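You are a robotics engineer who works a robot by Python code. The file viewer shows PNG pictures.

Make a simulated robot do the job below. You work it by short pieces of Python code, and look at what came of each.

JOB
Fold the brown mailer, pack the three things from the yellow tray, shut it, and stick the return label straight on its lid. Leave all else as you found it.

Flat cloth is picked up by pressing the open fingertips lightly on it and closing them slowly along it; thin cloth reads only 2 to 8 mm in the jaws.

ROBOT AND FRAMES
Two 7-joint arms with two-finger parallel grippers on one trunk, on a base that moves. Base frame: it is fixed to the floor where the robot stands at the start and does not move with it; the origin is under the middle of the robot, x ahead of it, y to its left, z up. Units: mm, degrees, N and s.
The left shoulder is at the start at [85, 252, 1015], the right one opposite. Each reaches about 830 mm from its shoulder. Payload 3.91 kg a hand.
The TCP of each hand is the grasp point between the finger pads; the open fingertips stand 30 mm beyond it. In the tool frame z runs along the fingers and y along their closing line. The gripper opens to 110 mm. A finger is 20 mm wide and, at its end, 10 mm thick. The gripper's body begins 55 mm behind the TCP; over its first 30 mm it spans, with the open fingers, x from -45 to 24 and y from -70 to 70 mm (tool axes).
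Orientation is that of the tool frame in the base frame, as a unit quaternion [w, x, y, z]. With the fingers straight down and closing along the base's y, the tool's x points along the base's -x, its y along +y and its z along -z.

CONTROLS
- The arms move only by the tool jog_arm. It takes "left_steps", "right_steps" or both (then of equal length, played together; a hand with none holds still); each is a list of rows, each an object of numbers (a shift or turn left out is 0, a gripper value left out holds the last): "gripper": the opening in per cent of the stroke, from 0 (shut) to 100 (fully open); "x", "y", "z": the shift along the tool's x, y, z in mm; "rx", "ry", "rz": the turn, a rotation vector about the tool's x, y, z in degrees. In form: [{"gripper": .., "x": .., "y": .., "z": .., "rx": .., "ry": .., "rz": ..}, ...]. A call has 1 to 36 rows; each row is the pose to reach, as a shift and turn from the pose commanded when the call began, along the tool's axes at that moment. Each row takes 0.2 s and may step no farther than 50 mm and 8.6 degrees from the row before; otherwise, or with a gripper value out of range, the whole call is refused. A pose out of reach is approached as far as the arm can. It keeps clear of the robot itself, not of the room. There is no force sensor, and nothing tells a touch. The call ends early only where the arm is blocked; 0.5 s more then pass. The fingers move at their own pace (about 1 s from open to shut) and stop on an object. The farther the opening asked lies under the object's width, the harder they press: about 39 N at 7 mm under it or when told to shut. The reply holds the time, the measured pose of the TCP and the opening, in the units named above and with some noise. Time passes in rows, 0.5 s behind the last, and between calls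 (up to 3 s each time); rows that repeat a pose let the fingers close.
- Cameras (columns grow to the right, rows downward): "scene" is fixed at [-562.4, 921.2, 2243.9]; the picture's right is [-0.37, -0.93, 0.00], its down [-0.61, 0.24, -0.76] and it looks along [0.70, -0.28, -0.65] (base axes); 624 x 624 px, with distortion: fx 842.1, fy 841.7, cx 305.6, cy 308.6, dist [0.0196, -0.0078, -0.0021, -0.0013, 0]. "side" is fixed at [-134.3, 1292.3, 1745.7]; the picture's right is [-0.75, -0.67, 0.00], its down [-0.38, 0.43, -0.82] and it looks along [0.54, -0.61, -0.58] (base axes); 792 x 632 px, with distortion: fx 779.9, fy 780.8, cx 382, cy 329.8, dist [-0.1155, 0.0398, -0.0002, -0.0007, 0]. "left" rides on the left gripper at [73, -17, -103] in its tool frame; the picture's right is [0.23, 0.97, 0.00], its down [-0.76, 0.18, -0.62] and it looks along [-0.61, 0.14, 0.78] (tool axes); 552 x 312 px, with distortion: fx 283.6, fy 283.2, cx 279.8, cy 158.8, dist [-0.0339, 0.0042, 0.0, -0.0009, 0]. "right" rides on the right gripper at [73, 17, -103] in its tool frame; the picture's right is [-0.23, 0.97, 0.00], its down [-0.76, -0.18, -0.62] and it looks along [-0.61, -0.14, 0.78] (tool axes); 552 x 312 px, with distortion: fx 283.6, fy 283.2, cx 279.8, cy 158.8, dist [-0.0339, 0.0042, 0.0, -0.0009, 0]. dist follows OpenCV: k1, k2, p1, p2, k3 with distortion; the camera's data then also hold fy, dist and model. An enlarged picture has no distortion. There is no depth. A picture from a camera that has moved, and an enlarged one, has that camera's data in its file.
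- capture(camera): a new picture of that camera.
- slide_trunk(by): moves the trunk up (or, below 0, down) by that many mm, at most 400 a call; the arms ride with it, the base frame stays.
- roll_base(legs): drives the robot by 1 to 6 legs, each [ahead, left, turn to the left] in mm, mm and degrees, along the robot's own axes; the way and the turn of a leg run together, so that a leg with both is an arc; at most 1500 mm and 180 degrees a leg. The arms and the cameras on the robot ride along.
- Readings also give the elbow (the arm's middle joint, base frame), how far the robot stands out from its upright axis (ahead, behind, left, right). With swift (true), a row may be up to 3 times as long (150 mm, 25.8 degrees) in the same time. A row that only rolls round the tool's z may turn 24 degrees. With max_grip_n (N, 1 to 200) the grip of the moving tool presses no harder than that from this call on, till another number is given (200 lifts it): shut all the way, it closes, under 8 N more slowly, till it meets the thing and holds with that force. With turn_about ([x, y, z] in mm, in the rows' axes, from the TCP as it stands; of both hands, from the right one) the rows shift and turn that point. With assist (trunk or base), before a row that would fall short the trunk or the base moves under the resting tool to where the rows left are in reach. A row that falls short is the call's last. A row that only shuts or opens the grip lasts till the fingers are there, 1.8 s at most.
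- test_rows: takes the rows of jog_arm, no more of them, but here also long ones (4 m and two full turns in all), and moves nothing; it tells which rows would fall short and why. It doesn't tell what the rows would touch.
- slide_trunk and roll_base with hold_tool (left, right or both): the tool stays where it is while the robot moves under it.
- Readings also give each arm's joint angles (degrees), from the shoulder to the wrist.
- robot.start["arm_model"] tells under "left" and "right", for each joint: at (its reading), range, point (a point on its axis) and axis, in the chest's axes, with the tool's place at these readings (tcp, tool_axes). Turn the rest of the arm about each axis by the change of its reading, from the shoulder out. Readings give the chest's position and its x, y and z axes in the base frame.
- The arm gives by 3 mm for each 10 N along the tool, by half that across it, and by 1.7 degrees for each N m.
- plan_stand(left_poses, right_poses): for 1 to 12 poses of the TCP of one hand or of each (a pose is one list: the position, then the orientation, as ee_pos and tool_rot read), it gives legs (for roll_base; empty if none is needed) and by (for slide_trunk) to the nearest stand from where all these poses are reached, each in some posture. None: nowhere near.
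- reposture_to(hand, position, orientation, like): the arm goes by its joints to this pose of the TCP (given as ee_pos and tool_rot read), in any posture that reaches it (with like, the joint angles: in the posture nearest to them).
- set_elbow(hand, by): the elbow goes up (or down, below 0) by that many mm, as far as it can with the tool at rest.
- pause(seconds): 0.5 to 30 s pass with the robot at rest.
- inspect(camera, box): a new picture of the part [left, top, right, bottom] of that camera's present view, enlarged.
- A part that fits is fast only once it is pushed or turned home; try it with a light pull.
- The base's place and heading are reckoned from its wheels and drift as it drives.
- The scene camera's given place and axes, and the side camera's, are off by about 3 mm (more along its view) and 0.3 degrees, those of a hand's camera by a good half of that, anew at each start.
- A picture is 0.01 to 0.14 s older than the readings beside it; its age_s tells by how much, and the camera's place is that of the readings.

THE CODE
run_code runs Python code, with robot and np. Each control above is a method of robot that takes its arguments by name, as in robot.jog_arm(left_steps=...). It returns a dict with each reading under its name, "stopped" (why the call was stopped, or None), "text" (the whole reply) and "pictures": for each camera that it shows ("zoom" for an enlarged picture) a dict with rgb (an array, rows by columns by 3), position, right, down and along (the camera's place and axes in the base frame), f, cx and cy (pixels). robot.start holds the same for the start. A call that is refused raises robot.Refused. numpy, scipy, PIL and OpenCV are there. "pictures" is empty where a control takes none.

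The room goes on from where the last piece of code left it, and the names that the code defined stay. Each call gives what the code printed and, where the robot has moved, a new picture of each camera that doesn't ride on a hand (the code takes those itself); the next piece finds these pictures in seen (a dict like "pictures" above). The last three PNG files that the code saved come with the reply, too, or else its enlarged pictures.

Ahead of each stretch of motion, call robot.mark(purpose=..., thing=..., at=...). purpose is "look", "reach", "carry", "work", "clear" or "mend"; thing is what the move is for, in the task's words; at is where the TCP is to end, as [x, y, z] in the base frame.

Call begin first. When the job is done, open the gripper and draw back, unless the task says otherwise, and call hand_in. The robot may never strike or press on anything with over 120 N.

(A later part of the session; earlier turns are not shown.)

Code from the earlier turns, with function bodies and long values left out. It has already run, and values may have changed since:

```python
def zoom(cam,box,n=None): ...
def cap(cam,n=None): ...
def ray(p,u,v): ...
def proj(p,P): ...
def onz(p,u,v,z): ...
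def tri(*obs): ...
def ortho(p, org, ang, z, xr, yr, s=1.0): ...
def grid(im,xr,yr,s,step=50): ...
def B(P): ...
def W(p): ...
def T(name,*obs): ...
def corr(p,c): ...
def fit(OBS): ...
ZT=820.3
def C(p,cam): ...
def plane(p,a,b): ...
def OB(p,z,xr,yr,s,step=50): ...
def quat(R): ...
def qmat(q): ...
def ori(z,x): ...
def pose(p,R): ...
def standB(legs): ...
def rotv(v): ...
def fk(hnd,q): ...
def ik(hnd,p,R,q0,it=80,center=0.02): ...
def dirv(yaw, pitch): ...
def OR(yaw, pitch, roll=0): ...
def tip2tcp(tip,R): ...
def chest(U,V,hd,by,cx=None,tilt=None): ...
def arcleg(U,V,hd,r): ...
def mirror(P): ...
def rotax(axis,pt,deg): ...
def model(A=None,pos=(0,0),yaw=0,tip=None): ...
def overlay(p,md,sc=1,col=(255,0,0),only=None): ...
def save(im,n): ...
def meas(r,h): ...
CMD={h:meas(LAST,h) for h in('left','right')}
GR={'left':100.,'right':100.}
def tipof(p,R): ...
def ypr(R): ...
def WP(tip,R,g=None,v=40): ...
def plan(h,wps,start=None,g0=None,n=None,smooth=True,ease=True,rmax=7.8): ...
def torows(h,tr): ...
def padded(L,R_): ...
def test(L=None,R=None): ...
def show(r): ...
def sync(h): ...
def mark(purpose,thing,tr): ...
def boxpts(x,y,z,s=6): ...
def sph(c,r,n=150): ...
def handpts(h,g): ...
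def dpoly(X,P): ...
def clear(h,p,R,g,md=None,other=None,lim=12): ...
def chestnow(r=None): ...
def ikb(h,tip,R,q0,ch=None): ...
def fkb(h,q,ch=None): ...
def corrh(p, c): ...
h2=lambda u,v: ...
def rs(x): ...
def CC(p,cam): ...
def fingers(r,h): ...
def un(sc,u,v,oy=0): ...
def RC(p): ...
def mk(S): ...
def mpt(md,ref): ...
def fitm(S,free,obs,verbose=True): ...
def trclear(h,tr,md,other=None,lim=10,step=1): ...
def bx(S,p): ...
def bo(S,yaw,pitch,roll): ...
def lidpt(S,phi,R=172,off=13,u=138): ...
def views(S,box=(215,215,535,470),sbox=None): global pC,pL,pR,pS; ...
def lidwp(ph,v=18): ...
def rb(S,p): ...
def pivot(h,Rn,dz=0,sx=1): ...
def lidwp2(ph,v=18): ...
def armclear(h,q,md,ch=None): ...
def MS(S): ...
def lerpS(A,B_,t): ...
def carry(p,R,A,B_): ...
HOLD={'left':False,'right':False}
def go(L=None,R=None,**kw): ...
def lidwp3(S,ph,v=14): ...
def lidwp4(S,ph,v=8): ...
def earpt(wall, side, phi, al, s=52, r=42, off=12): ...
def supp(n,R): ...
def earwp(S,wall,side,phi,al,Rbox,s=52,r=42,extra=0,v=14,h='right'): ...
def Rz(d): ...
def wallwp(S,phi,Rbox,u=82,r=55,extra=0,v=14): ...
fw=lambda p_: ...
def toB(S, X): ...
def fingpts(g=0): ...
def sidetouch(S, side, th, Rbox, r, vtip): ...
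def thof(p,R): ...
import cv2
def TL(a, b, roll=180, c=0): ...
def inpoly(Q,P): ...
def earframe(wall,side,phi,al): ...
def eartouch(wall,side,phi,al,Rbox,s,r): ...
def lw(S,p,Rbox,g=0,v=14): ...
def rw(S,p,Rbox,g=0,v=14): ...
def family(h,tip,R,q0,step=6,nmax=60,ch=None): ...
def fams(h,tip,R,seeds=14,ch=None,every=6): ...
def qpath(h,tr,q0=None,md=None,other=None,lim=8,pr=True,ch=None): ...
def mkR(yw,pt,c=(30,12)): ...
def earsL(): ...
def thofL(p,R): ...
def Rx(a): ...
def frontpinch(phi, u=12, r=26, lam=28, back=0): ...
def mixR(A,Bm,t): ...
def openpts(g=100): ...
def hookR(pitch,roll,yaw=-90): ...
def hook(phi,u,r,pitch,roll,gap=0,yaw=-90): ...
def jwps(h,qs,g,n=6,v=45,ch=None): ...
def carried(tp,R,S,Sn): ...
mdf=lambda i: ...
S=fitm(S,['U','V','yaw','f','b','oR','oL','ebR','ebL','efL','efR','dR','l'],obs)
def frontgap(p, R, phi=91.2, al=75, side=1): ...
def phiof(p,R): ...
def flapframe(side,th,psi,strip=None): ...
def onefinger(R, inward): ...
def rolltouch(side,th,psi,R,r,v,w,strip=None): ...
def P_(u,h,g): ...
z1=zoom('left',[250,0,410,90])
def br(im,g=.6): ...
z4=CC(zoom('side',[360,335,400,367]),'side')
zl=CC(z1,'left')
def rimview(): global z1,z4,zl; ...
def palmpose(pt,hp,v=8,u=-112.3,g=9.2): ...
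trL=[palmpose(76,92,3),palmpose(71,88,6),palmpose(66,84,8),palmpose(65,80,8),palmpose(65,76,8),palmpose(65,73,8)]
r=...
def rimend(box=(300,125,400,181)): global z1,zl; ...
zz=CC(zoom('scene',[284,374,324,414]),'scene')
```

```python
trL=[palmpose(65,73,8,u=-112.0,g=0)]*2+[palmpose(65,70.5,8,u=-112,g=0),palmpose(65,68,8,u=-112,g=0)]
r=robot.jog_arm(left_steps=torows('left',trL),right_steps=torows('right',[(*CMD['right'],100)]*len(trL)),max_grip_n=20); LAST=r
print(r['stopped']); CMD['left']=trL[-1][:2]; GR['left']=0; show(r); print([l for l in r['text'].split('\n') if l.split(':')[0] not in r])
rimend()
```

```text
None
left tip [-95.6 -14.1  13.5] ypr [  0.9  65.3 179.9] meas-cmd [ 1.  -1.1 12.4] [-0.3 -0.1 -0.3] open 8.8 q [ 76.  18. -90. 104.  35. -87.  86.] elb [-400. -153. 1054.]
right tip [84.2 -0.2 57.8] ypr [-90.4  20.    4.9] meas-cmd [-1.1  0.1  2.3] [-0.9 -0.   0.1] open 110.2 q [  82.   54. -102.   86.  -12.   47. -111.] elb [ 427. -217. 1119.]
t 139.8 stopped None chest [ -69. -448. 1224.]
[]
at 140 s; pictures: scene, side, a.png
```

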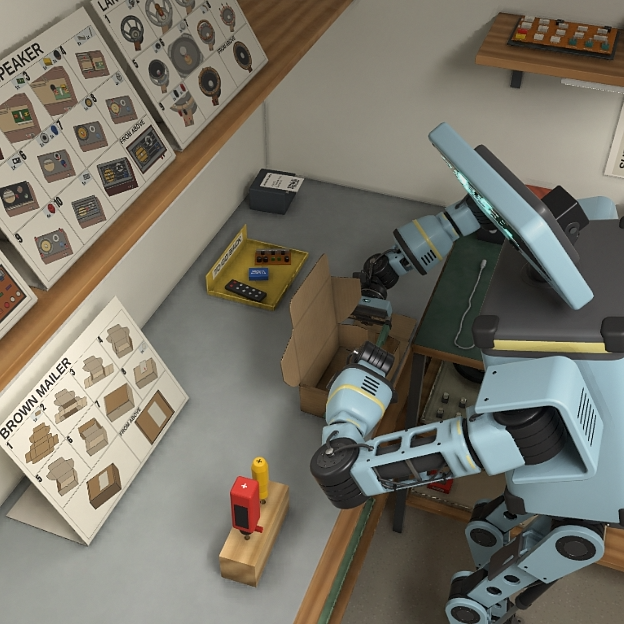

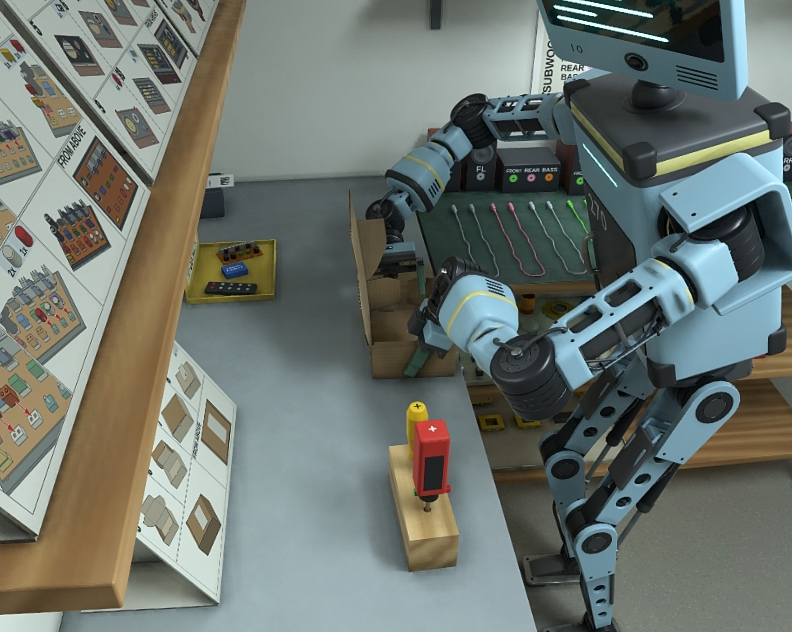

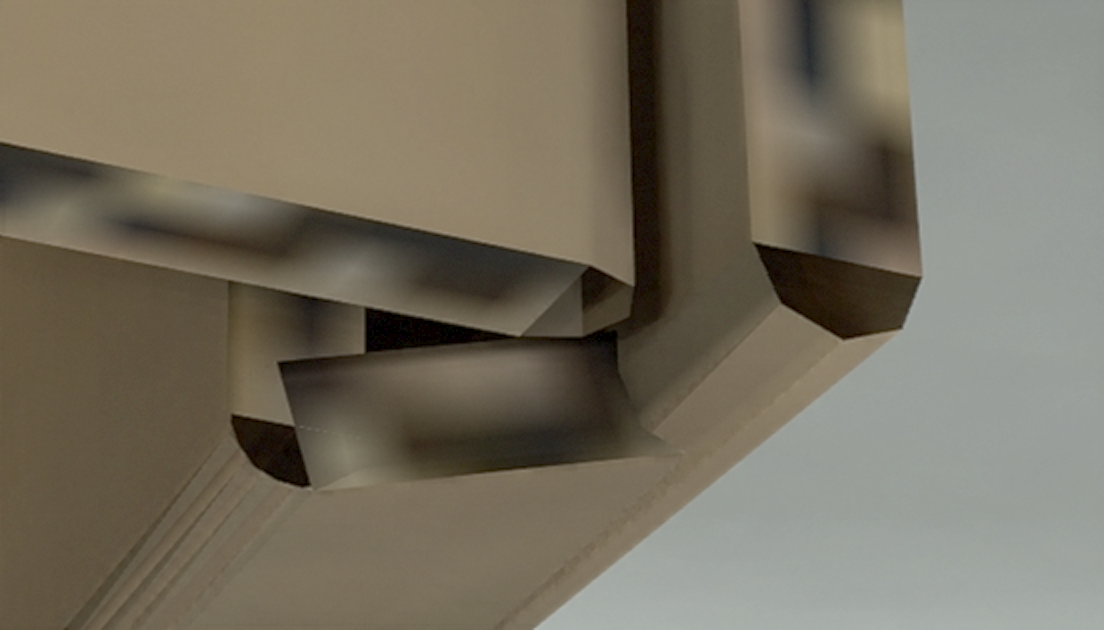

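```python
za=CC(zoom('scene',[362,305,422,365]),'scene'); save(br(za['rgb']),'a.png')
zb=CC(zoom('side',[368,296,428,344]),'side'); save(br(zb['rgb']),'b.png')
```

```text
at 140 s; pictures: a.png, b.png
```

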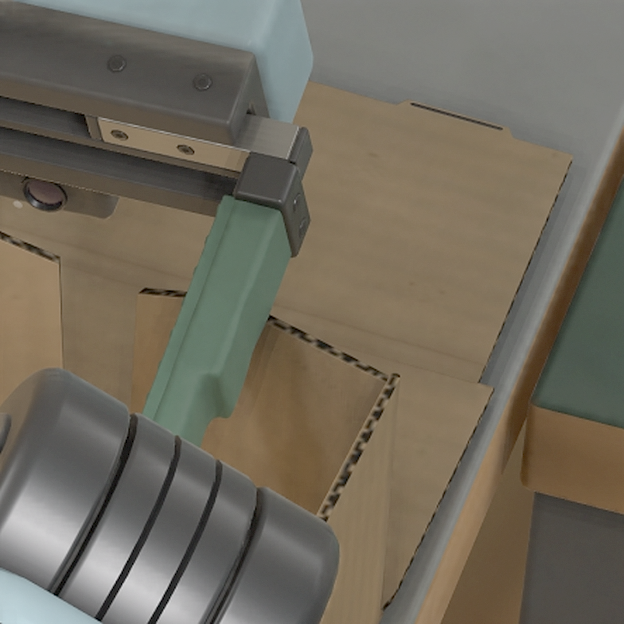

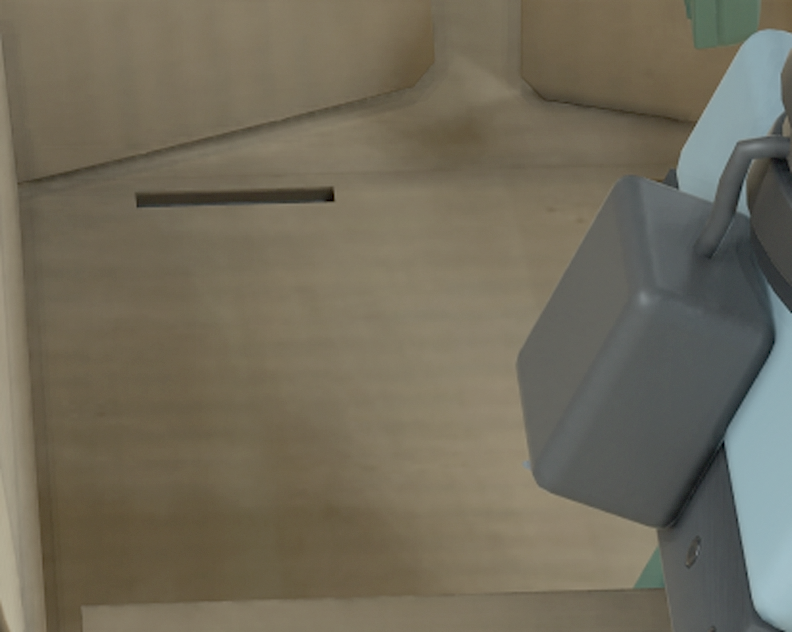

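```python
def go2(L,R,**kw):
    global LAST
    return go(L,R,**kw)
pr,Rr=CMD['right']
r=robot.jog_arm(left_steps=torows('left',[(*CMD['left'],0)]*3),right_steps=torows('right',[(pr+np.array([0,-1.2,0]),Rr,100),(pr+np.array([0,-2.4,0]),Rr,96),(pr+np.array([0,-2.4,0]),Rr,96)]),max_grip_n=6); LAST=r
CMD['right']=(pr+np.array([0,-2.4,0]),Rr); GR['right']=96
print(r['stopped']); show(r); print([l for l in r['text'].split('\n') if l.split(':')[0] not in r])
rimend(); z4=CC(zoom('side',[360,335,400,367]),'side'); save(br(z4['rgb']),'c.png')
```

```text
None
left tip [-95.6 -14.1  13.4] ypr [   0.6   65.2 -179.9] meas-cmd [ 1.1 -1.2 12.3] [-0.2  0.1 -0.2] open 8.9 q [ 76.  18. -90. 104.  35. -87.  86.] elb [-400. -153. 1054.]
right tip [84.2 -0.6 57.4] ypr [-90.1  20.5   4.6] meas-cmd [-1.2  1.9  2.1] [-0.5 -0.5  0. ] open 107.2 q [  83.   54. -103.   86.  -12.   47. -111.] elb [ 430. -217. 1124.]
t 140.7 stopped None chest [ -69. -448. 1224.]
[]
at 141 s; pictures: scene, side, a.png, c.png
```

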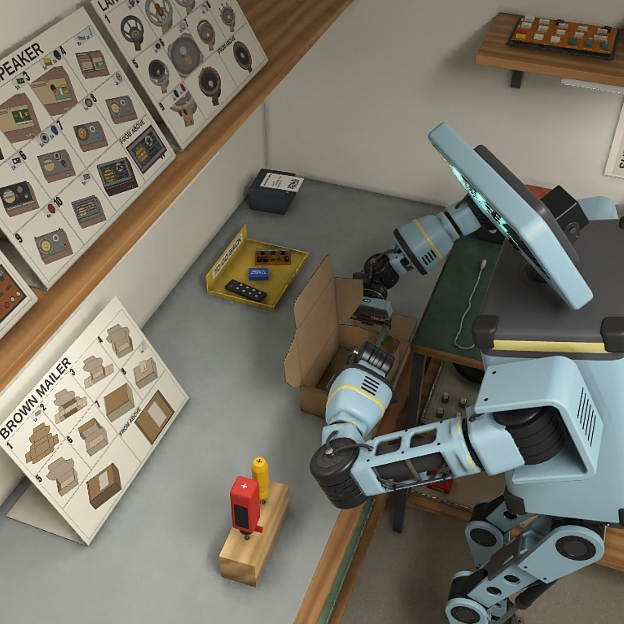

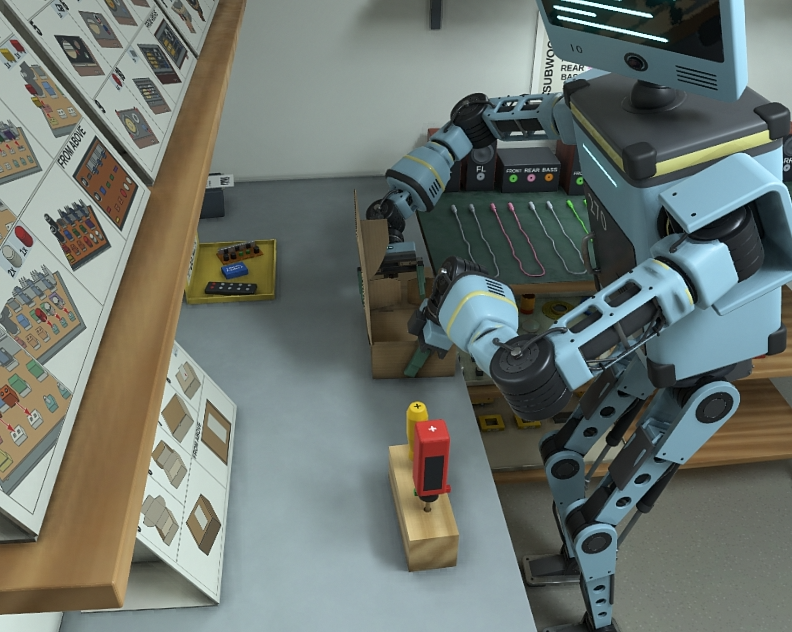

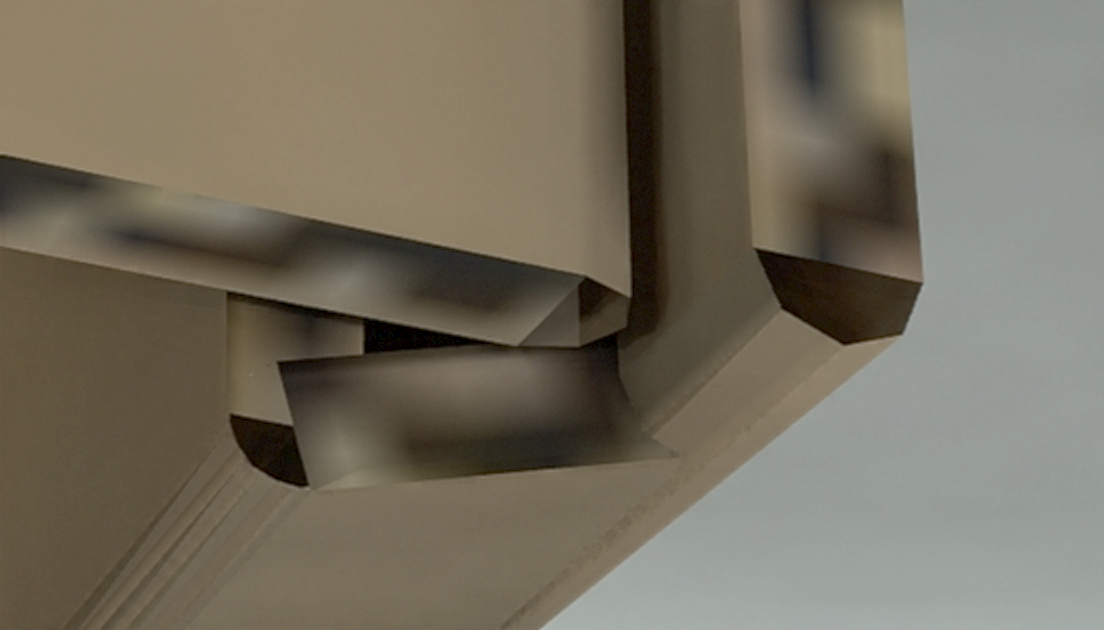

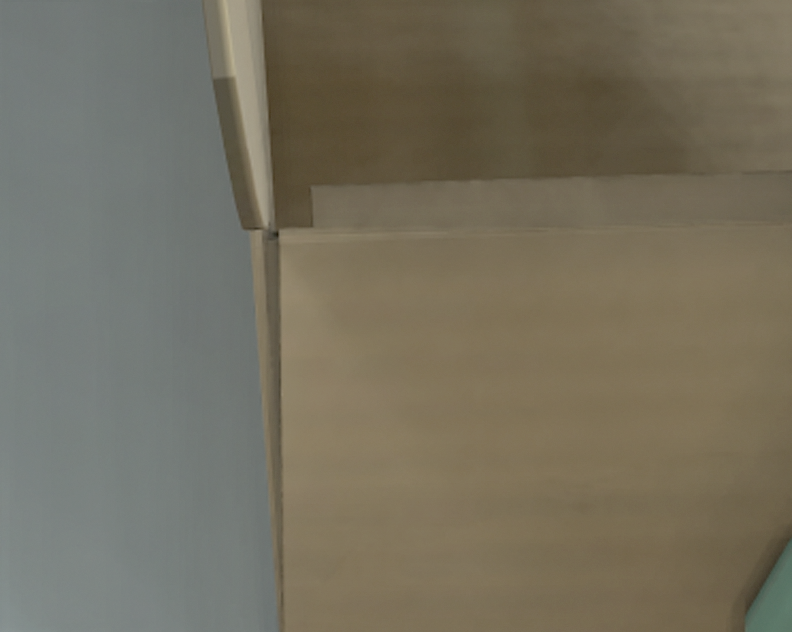

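```python
S.update(U=16.6,V=-22,yaw=-0.7,b=87,oR=2,efR=68,ebR=70)
pr,Rr=CMD['right']; tp=tipof(pr,Rr)
wr=[WP(tp+[3,2.5,7],Rr,100,10),WP(tp+[3,2.5,9]-84*Rr[:,2],Rr,100,32),rw(S,(168,0,140),OR(-84,24,0),60,35),rw(S,(128,-15,185),OR(-76,28,0),10,35)]
trR=plan('right',wr); trL=[palmpose(65,71,8,u=-112,g=0),palmpose(65,74,8,u=-112,g=0)]
qR=qpath('right',trR,md=mk(S),other=(*CMD['left'],0),lim=10); r=test(trL,trR)
```

```text
0 [87. -1. 60.] [  82.   54. -102.   86.  -12.   47. -112.]  [ 431. -219. 1124.] {'fing-b': 2, 'fing-l': 2, 'fing-ebR': 0, 'fing-efR': 1, 'fing-dR': 3} {}
1 [100.   0.  68.] [  84.   56. -102.   86.  -12.   49. -111.]  [ 437. -225. 1131.] {'fing-b': 1, 'fing-l': 1, 'fing-ebR': 0, 'fing-efR': 4, 'fing-dR': 1} {}
2 [135.   0.  78.] [  85.   59. -102.   85.  -12.   54. -111.]  [ 450. -237. 1140.] {'fing-b': 4, 'fing-ebR': 6, 'fing-efR': 2, 'fing-dR': 8} {}
3 [165.  -0.  91.] [  86.   62. -102.   84.  -13.   58. -111.]  [ 459. -248. 1149.] {} {}
4 [176.  -8. 112.] [  89.   68. -103.   90.  -15.   54. -108.]  [ 475. -270. 1166.] {} {}
5 [182. -24. 138.] [  93.   74. -103.  100.  -19.   49. -104.]  [ 492. -301. 1184.] {} {}
6 [175. -32. 159.] [  96.   78. -104.  107.  -24.   43.  -96.]  [ 500. -319. 1194.] {} {}
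7 [155. -38. 177.] [ 100.   80. -105.  115.  -31.   36.  -85.]  [ 503. -327. 1201.] {} {}
8 [141. -40. 185.] [ 103.   79. -106.  118.  -36.   33.  -78.]  [ 502. -326. 1204.] {} {}
every row is in reach
at 141 s; pictures: scene, side
```

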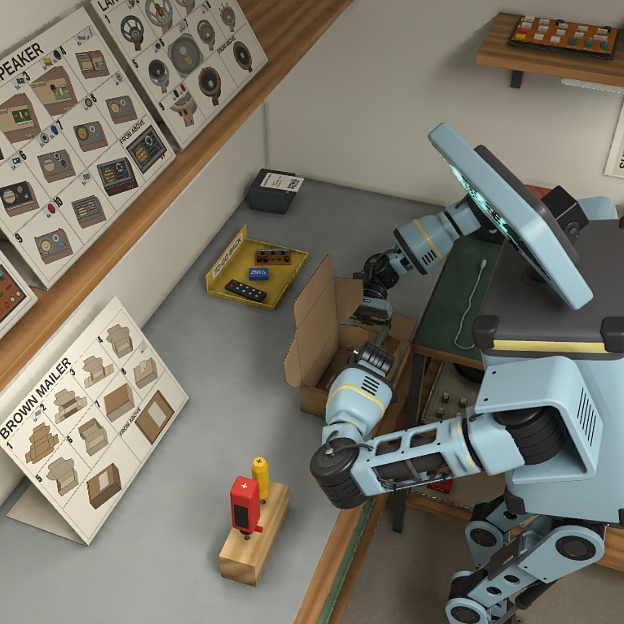

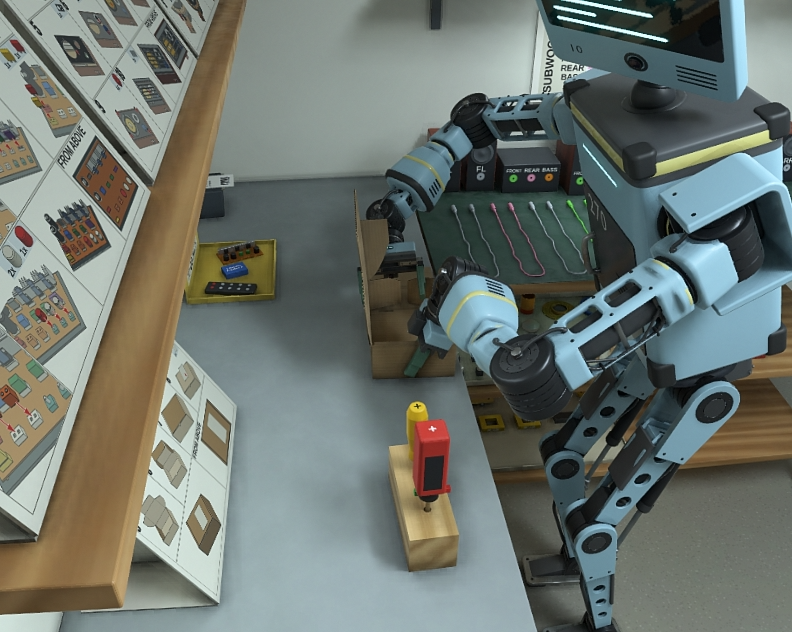

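```python
mark('reach','lid of the brown mailer',trR)
HOLD['right']=False
r=go([(*CMD['left'],0)]+trL,[(*CMD['right'],96)]+trR,max_grip_n=200)
pR=RC(cap('right')); save(overlay(pR,mk(S),2),'a.png')
print([np.round(proj(pR,W(bx(S,(-108,v_,3))+[0,0,ZT]))) for v_ in(-60,0,60)])
```

```text
left tip [-95.  -12.1  12.9] ypr [   0.6   65.2 -180. ] meas-cmd [0.4 0.7 5.8] [-0.2  0.   0.1] open 8.9 q [ 76.  18. -90. 104.  35. -87.  86.] elb [-403. -154. 1054.]
right tip [140.6 -40.5 184.8] ypr [-75.2  27.8   0.1] meas-cmd [-0.8 -1.  -0.3] [-0.   0.2 -0.1] open 11.3 q [ 101.   80. -104.  118.  -37.   33.  -77.] elb [ 501. -326. 1203.]
t 143.2 stopped None chest [ -69. -448. 1225.]
[array([[221.,  67.]]), array([[258.,  50.]]), array([[296.,  34.]])]
at 143 s; pictures: scene, side, a.png
```

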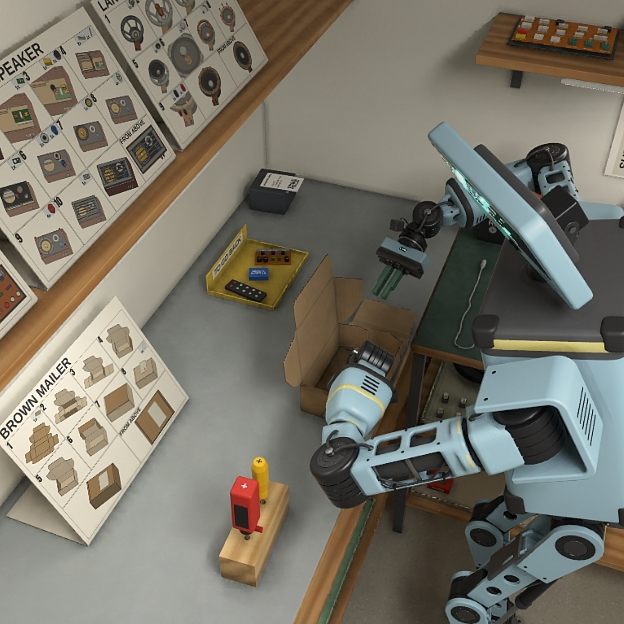

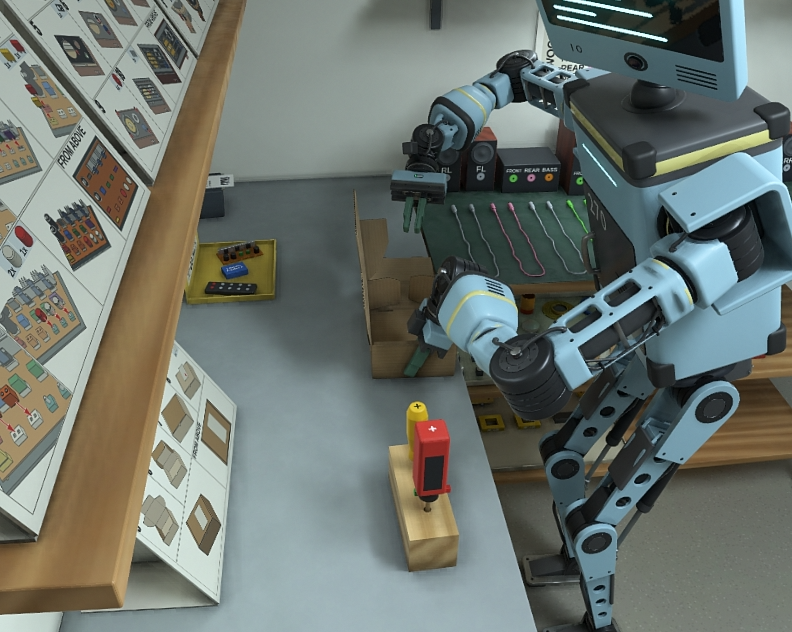

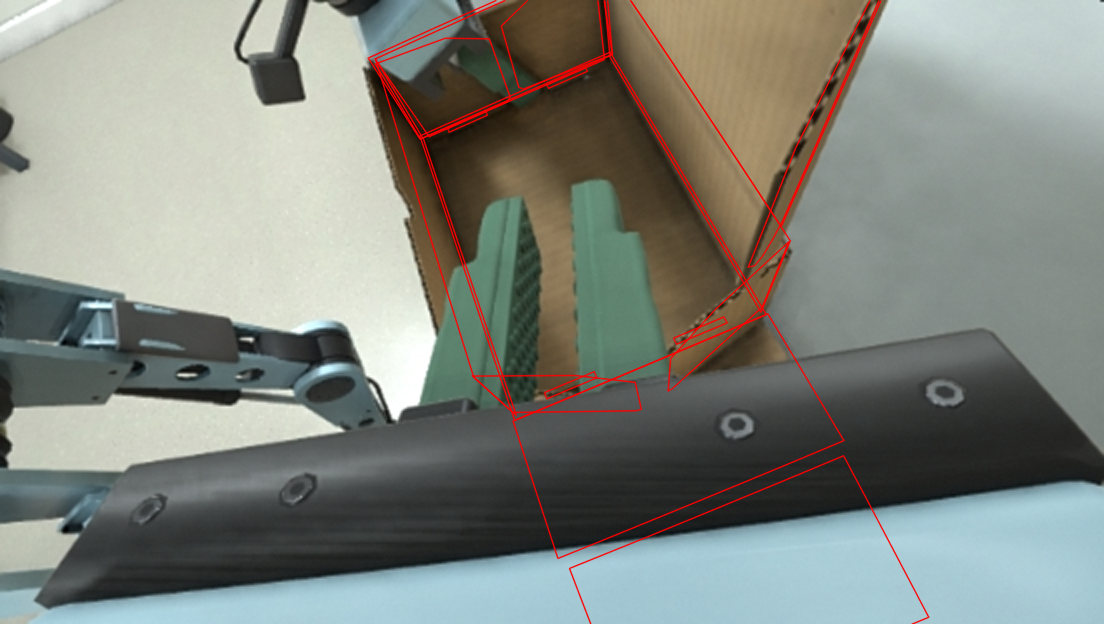

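```python
zr=RC(zoom('right',[210,22,306,76])); save(br(cv2.resize(zr['rgb'],None,fx=2,fy=2,interpolation=cv2.INTER_CUBIC),.5),'a.png')
pS=CC(zoom('side',[335,235,495,395]),'side'); save(overlay(pS,mk(S),1.4),'b.png')
z1=zoom('left',[300,125,400,181]); save(br(cv2.resize(z1['rgb'],None,fx=2,fy=2,interpolation=cv2.INTER_CUBIC)),'c.png')
```

```text
at 143 s; pictures: a.png, b.png, c.png
```

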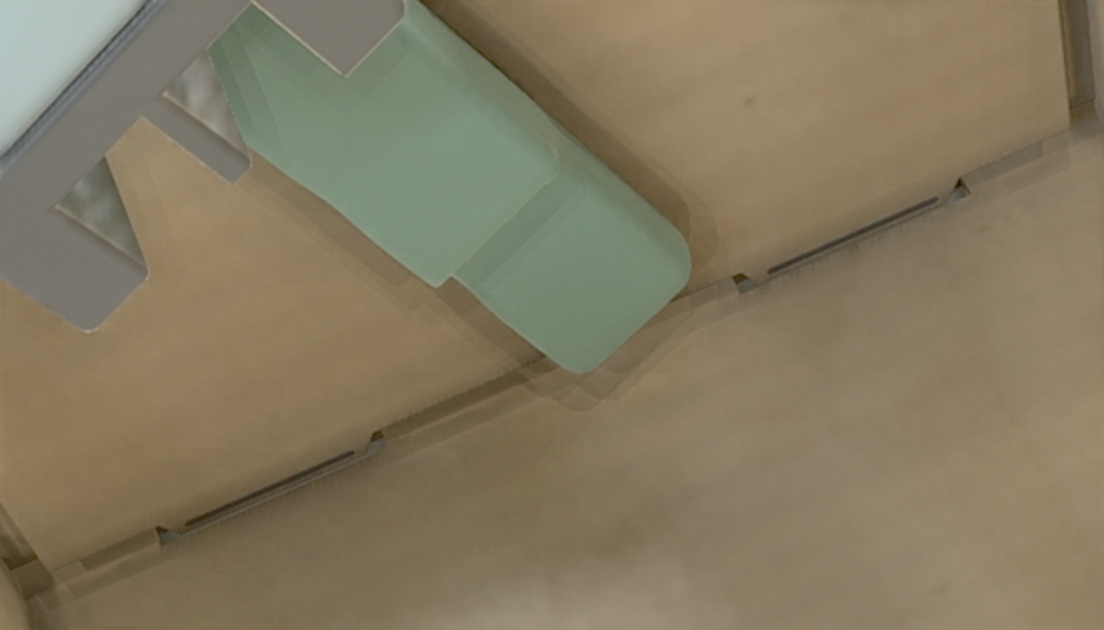

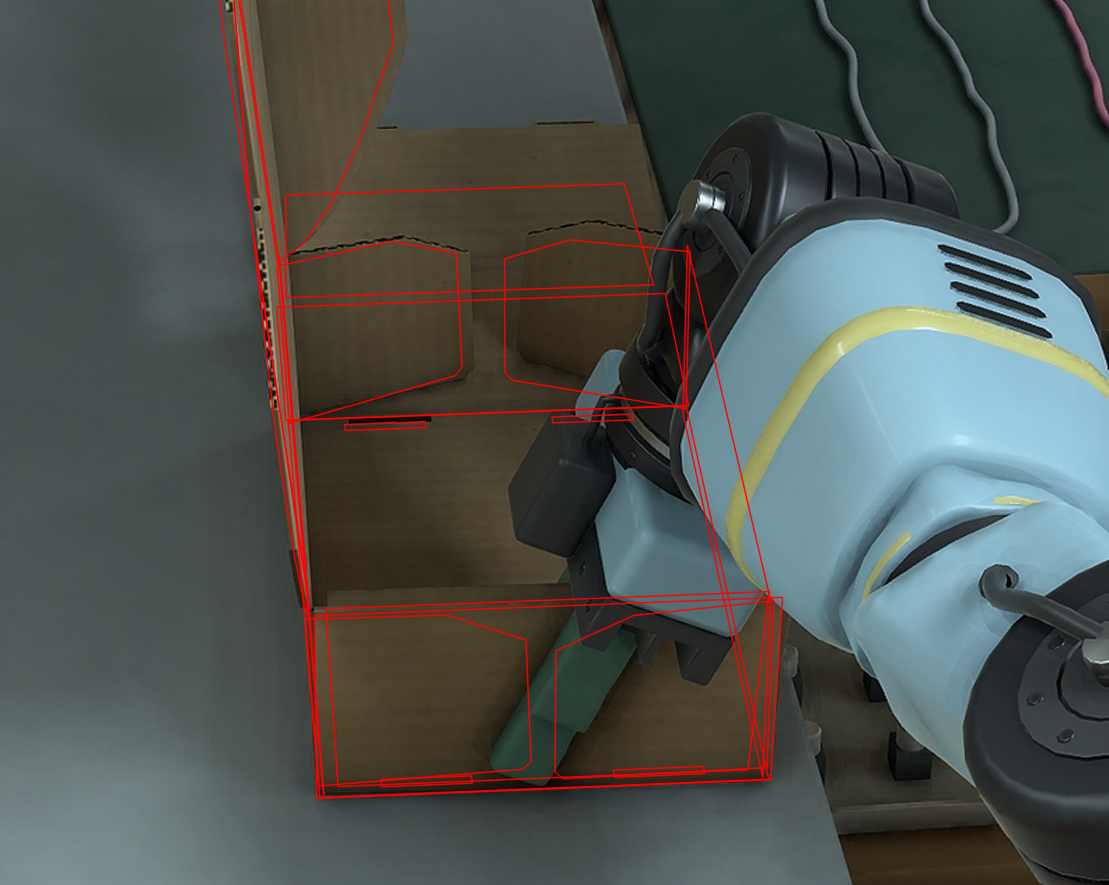

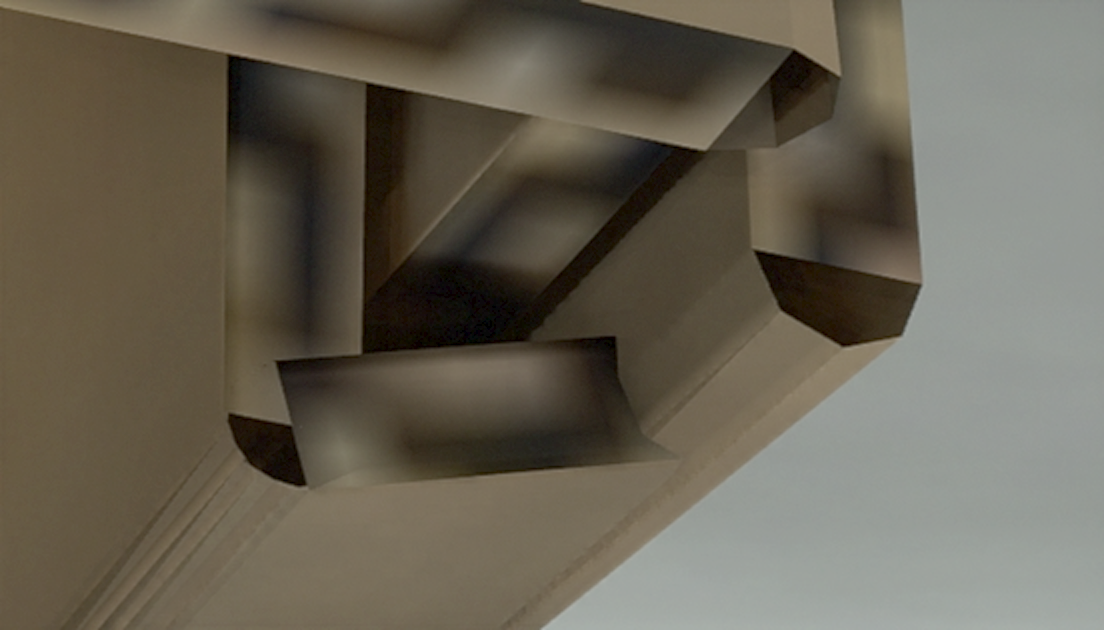

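```python
zl=CC(z1,'left')
pm,Rm=meas(LAST,'left')
for yy in(0,):
    e=pm+Rm@np.array([24,yy,-55]); print('rail edge',toB(S,e-[0,0,ZT]).round(1))
def onplane(p,u,v,S,axis,val):
    o,d=ray(p,u,v); a=toB(S,B(o)-[0,0,ZT])[0]; b=toB(S,B(o+100*d)-[0,0,ZT])[0]; t=(val-a[axis])/(b[axis]-a[axis]); return a+t*(b-a)
for n,uv,vv in [('strip in top',(305,487),-74),('strip out top',(678,460),-74),('inner wall top in',(230,415),-74),('inner wall top out',(364,352),-74),('outer top',(847,345),-78),('outer face',(921,283),-78),('outer inner face',(753,250),-78)]:
    print(n,[onplane(zl,*un(2,*uv),S,1,vv+dv).round(1).tolist() for dv in(0,2)])
zr=RC(zoom('right',[270,32,298,48])); save(br(cv2.resize(zr['rgb'],None,fx=2,fy=2,interpolation=cv2.INTER_CUBIC),.5),'a.png')
zs=CC(zoom('side',[405,335,465,383]),'side'); save(br(zs['rgb']),'b.png')
```

```text
rail edge [[-111.5  -48.9   80. ]]
strip in top [[-110.3, -74.0, 82.8], [-111.0, -72.0, 81.8]]
strip out top [[-116.4, -74.0, 81.1], [-117.5, -72.0, 80.0]]
inner wall top in [[-109.0, -74.0, 81.8], [-109.7, -72.0, 80.7]]
inner wall top out [[-111.2, -74.0, 80.3], [-112.0, -72.0, 79.1]]
outer top [[-117.1, -78.0, 81.0], [-118.3, -76.0, 79.7]]
outer face [[-118.4, -78.0, 79.6], [-119.7, -76.0, 78.3]]
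outer inner face [[-115.7, -78.0, 79.6], [-116.8, -76.0, 78.3]]
at 143 s; pictures: a.png, b.png
```

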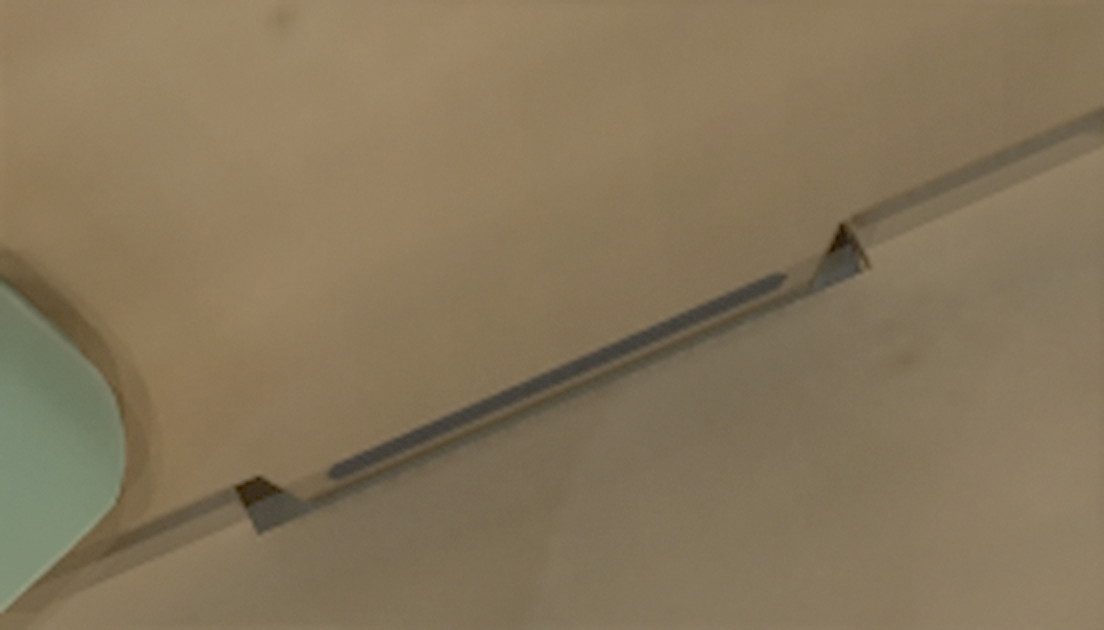

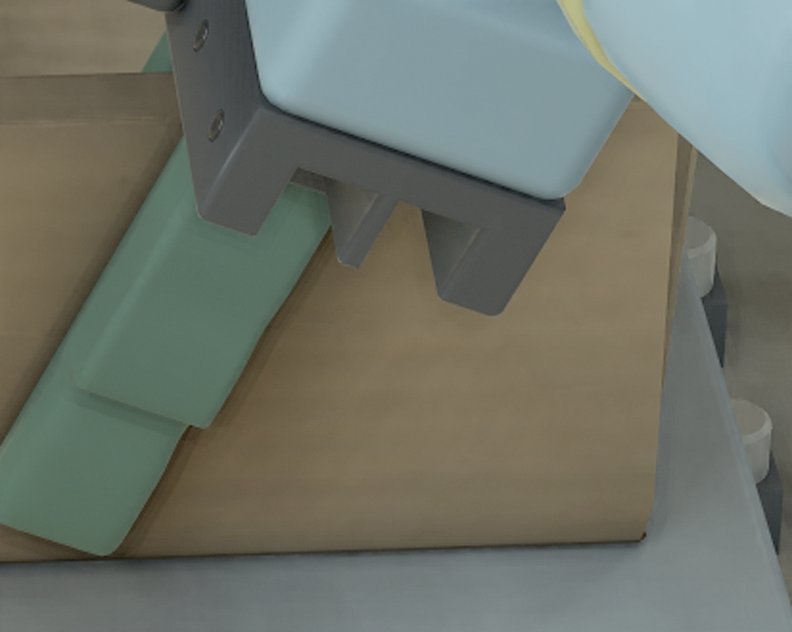

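```python
z1=zoom('left',[255,180,355,236]); save(br(cv2.resize(z1['rgb'],None,fx=2,fy=2,interpolation=cv2.INTER_CUBIC),.45),'a.png')
```

```text
at 143 s; pictures: a.png
```

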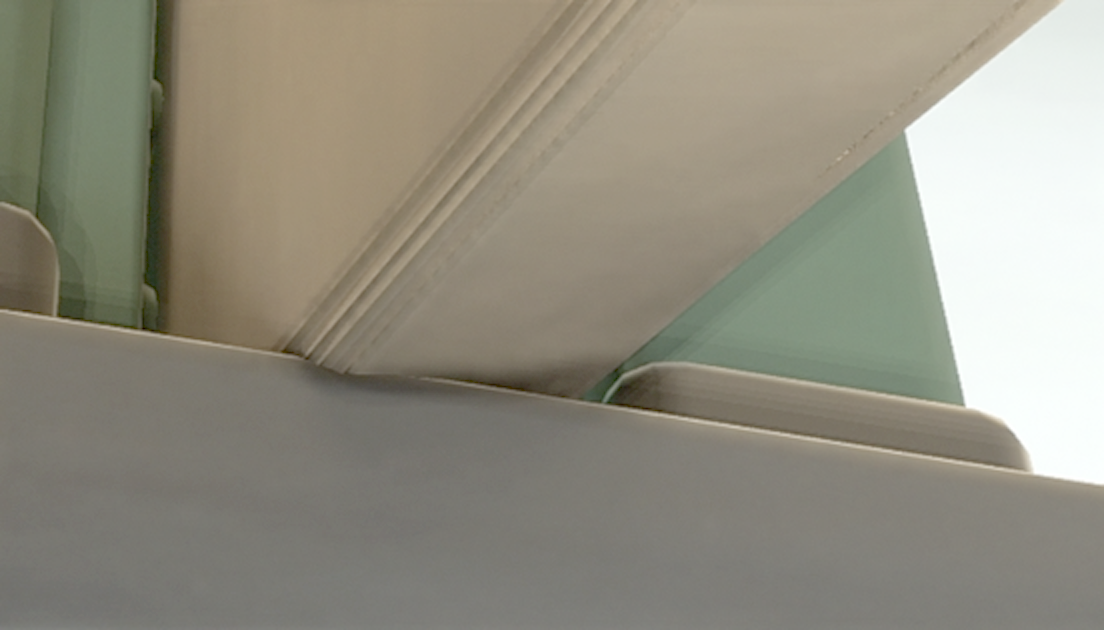

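```python
def goL(trL,**kw):
    global LAST
    r=robot.jog_arm(left_steps=torows('left',trL),**kw); LAST=r
    if r['stopped']: print('STOPPED',r['text']); CMD['left']=meas(r,'left')
    else: CMD['left']=trL[-1][:2]; GR['left']=trL[-1][2]; show(r)
    CMD['right']=meas(r,'right'); print([l for l in r['text'].split('\n') if l.split(':')[0] not in r]); return r
def tabview():
    zr=RC(zoom('right',[270,32,298,48])); z1=zoom('left',[300,125,400,181])
    save(np.vstack([br(cv2.resize(zr['rgb'],None,fx=2,fy=2,interpolation=cv2.INTER_CUBIC),.5)[100:560],br(cv2.resize(z1['rgb'],None,fx=2,fy=2,interpolation=cv2.INTER_CUBIC))[100:560]]),'a.png')
mark('work','left rim of the brown mailer (press the tabs home)',[palmpose(65,64,8,u=-112,g=0)])
r=goL([palmpose(65,hp,8,u=-112,g=0) for hp in(72,69,66,63.5,63.5)],max_grip_n=5)
tabview()
```

```text
left tip [-95.3 -13.1  11.4] ypr [   0.3   65.3 -179.5] meas-cmd [ 0.1 -0.3 14.8] [-0.3  0.2 -0.1] open 9.3 q [ 76.  17. -89. 104.  35. -87.  85.] elb [-402. -156. 1054.]
right tip [140.1 -41.2 185. ] ypr [-75.3  28.    0. ] meas-cmd [-1.3 -1.6  0. ] [-0.  0.  0.] open 11.3 q [ 100.   80. -104.  118.  -37.   33.  -77.] elb [ 501. -326. 1203.]
t 144.6 stopped None chest [ -70. -451. 1225.]
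[]
at 145 s; pictures: scene, side, a.png
```

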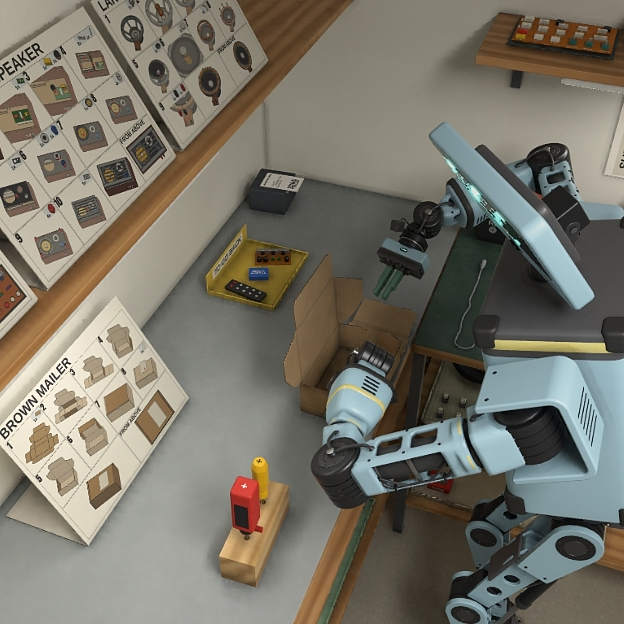

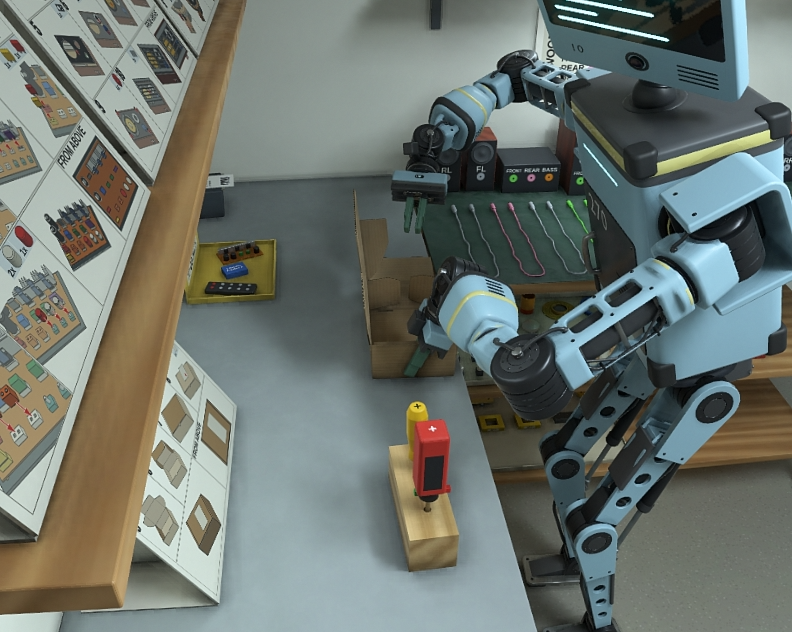

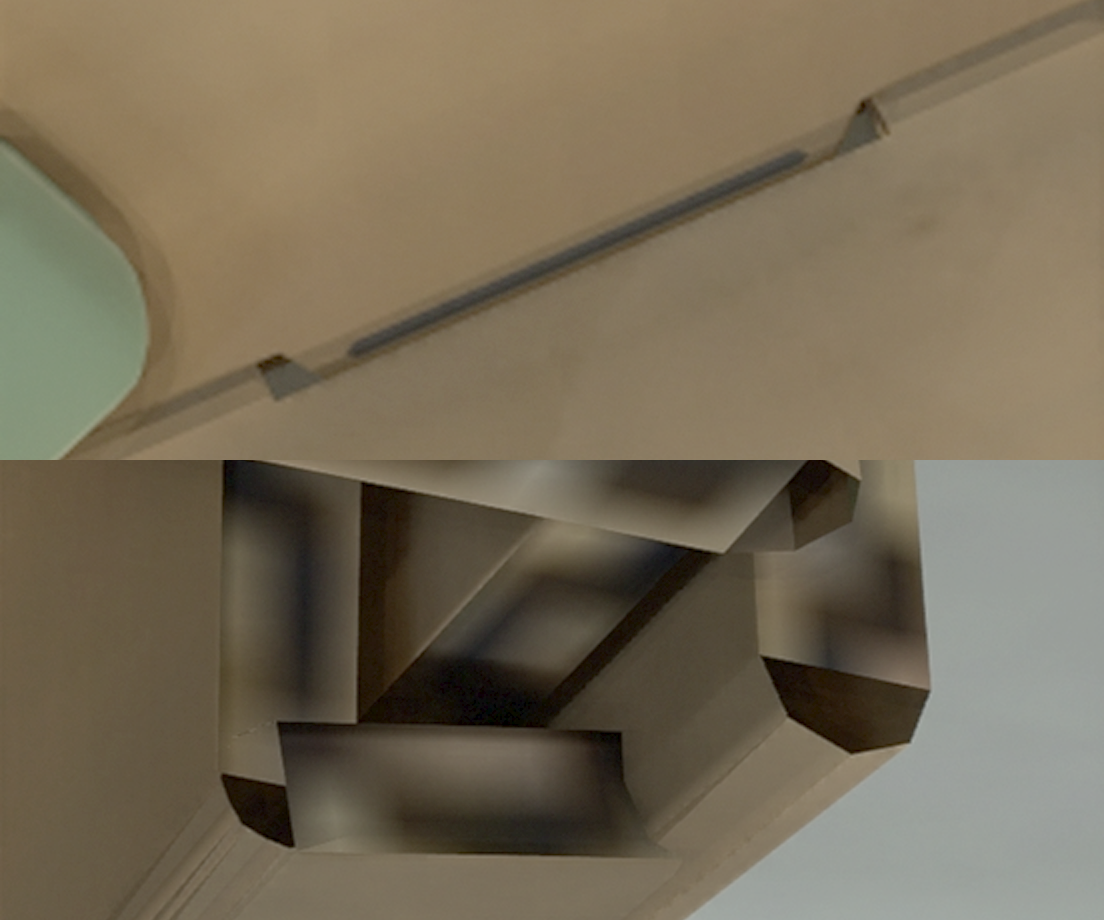

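```python
r=goL([palmpose(65,hp,8,u=-112,g=0) for hp in(61,59,59)])
tabview()
```

```text
left tip [-95.2 -13.   11.2] ypr [   0.3   65.3 -179.5] meas-cmd [ 0.1 -0.3 19.1] [-0.3  0.2 -0.1] open 9.3 q [ 76.  17. -89. 104.  35. -87.  85.] elb [-402. -156. 1054.]
right tip [140.4 -41.6 185.4] ypr [-75.3  28.    0.1] meas-cmd [ 0.3 -0.4  0.4] [-0.1 -0.  -0.1] open 11.3 q [ 100.   80. -104.  118.  -37.   33.  -77.] elb [ 501. -326. 1203.]
t 145.3 stopped None chest [ -70. -451. 1225.]
[]
at 146 s; pictures: scene, side, a.png
```

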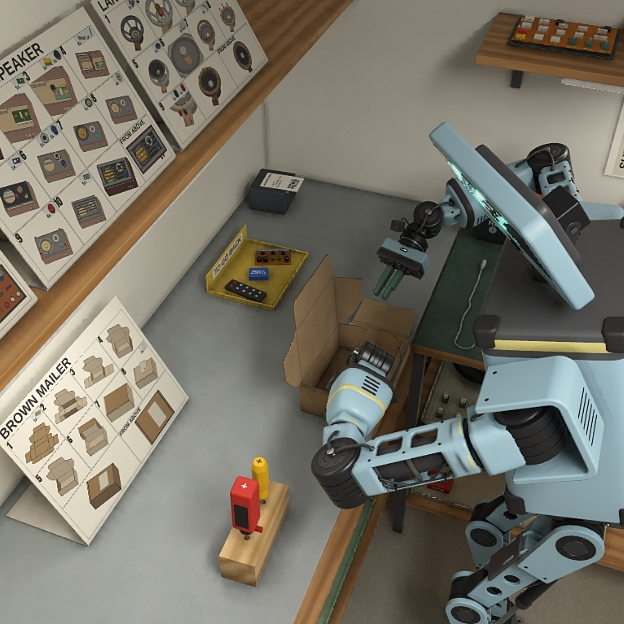

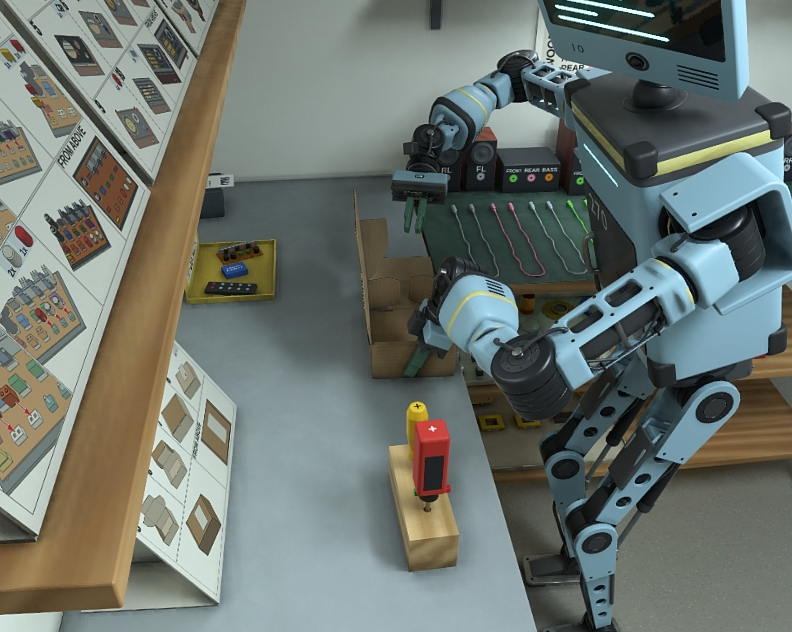

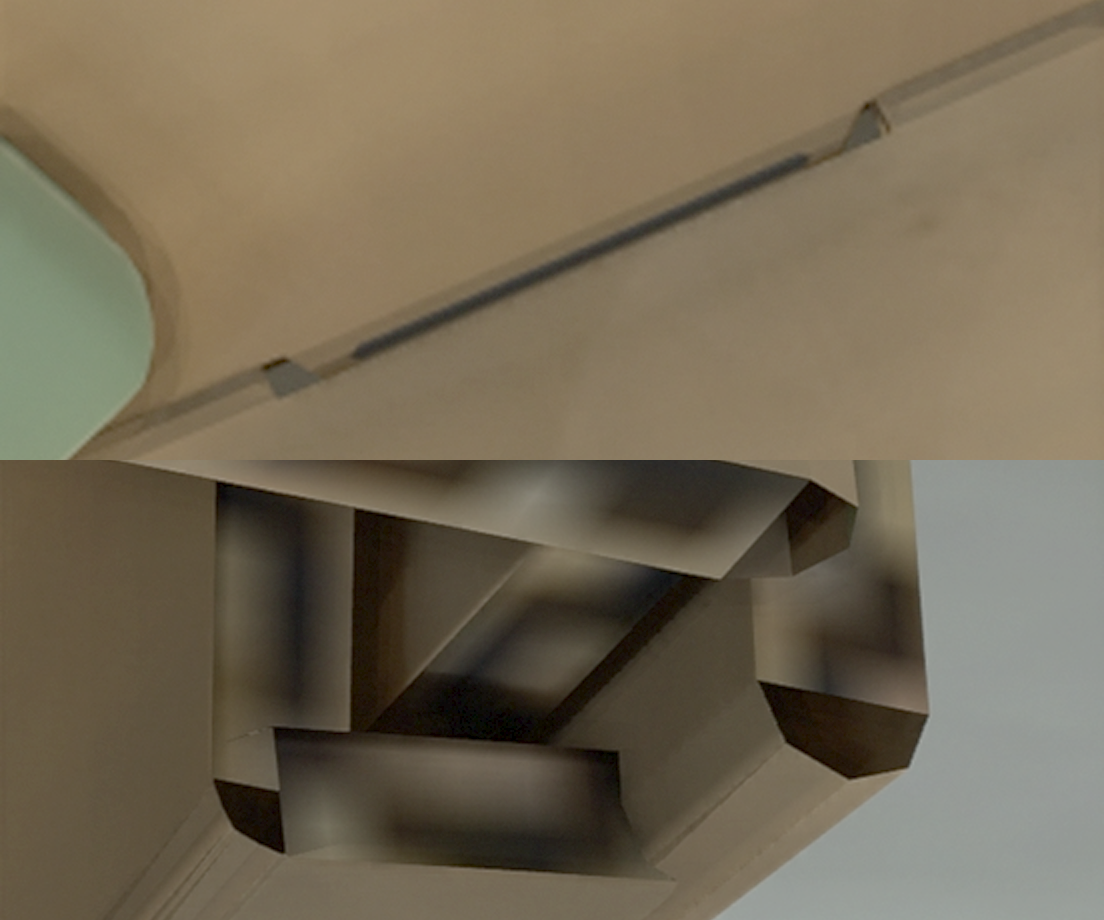

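```python
r=goL([palmpose(65,hp,8,u=-112,g=0) for hp in(66,74,80,83)])
tabview()
```

```text
left tip [-94.1 -12.6  17. ] ypr [  -0.7   64.8 -178.6] meas-cmd [ 1.5 -0.1  0.9] [0.2 0.6 0.1] open 9.3 q [ 77.  17. -90. 105.  35. -88.  86.] elb [-400. -150. 1056.]
right tip [141.  -40.4 185.5] ypr [-75.4  27.9   0.1] meas-cmd [0.7 1.2 0. ] [0.  0.1 0.1] open 11.3 q [ 101.   80. -104.  119.  -37.   33.  -77.] elb [ 503. -326. 1202.]
t 147.5 stopped None chest [ -69. -446. 1224.]
[]
at 147 s; pictures: scene, side, a.png
```

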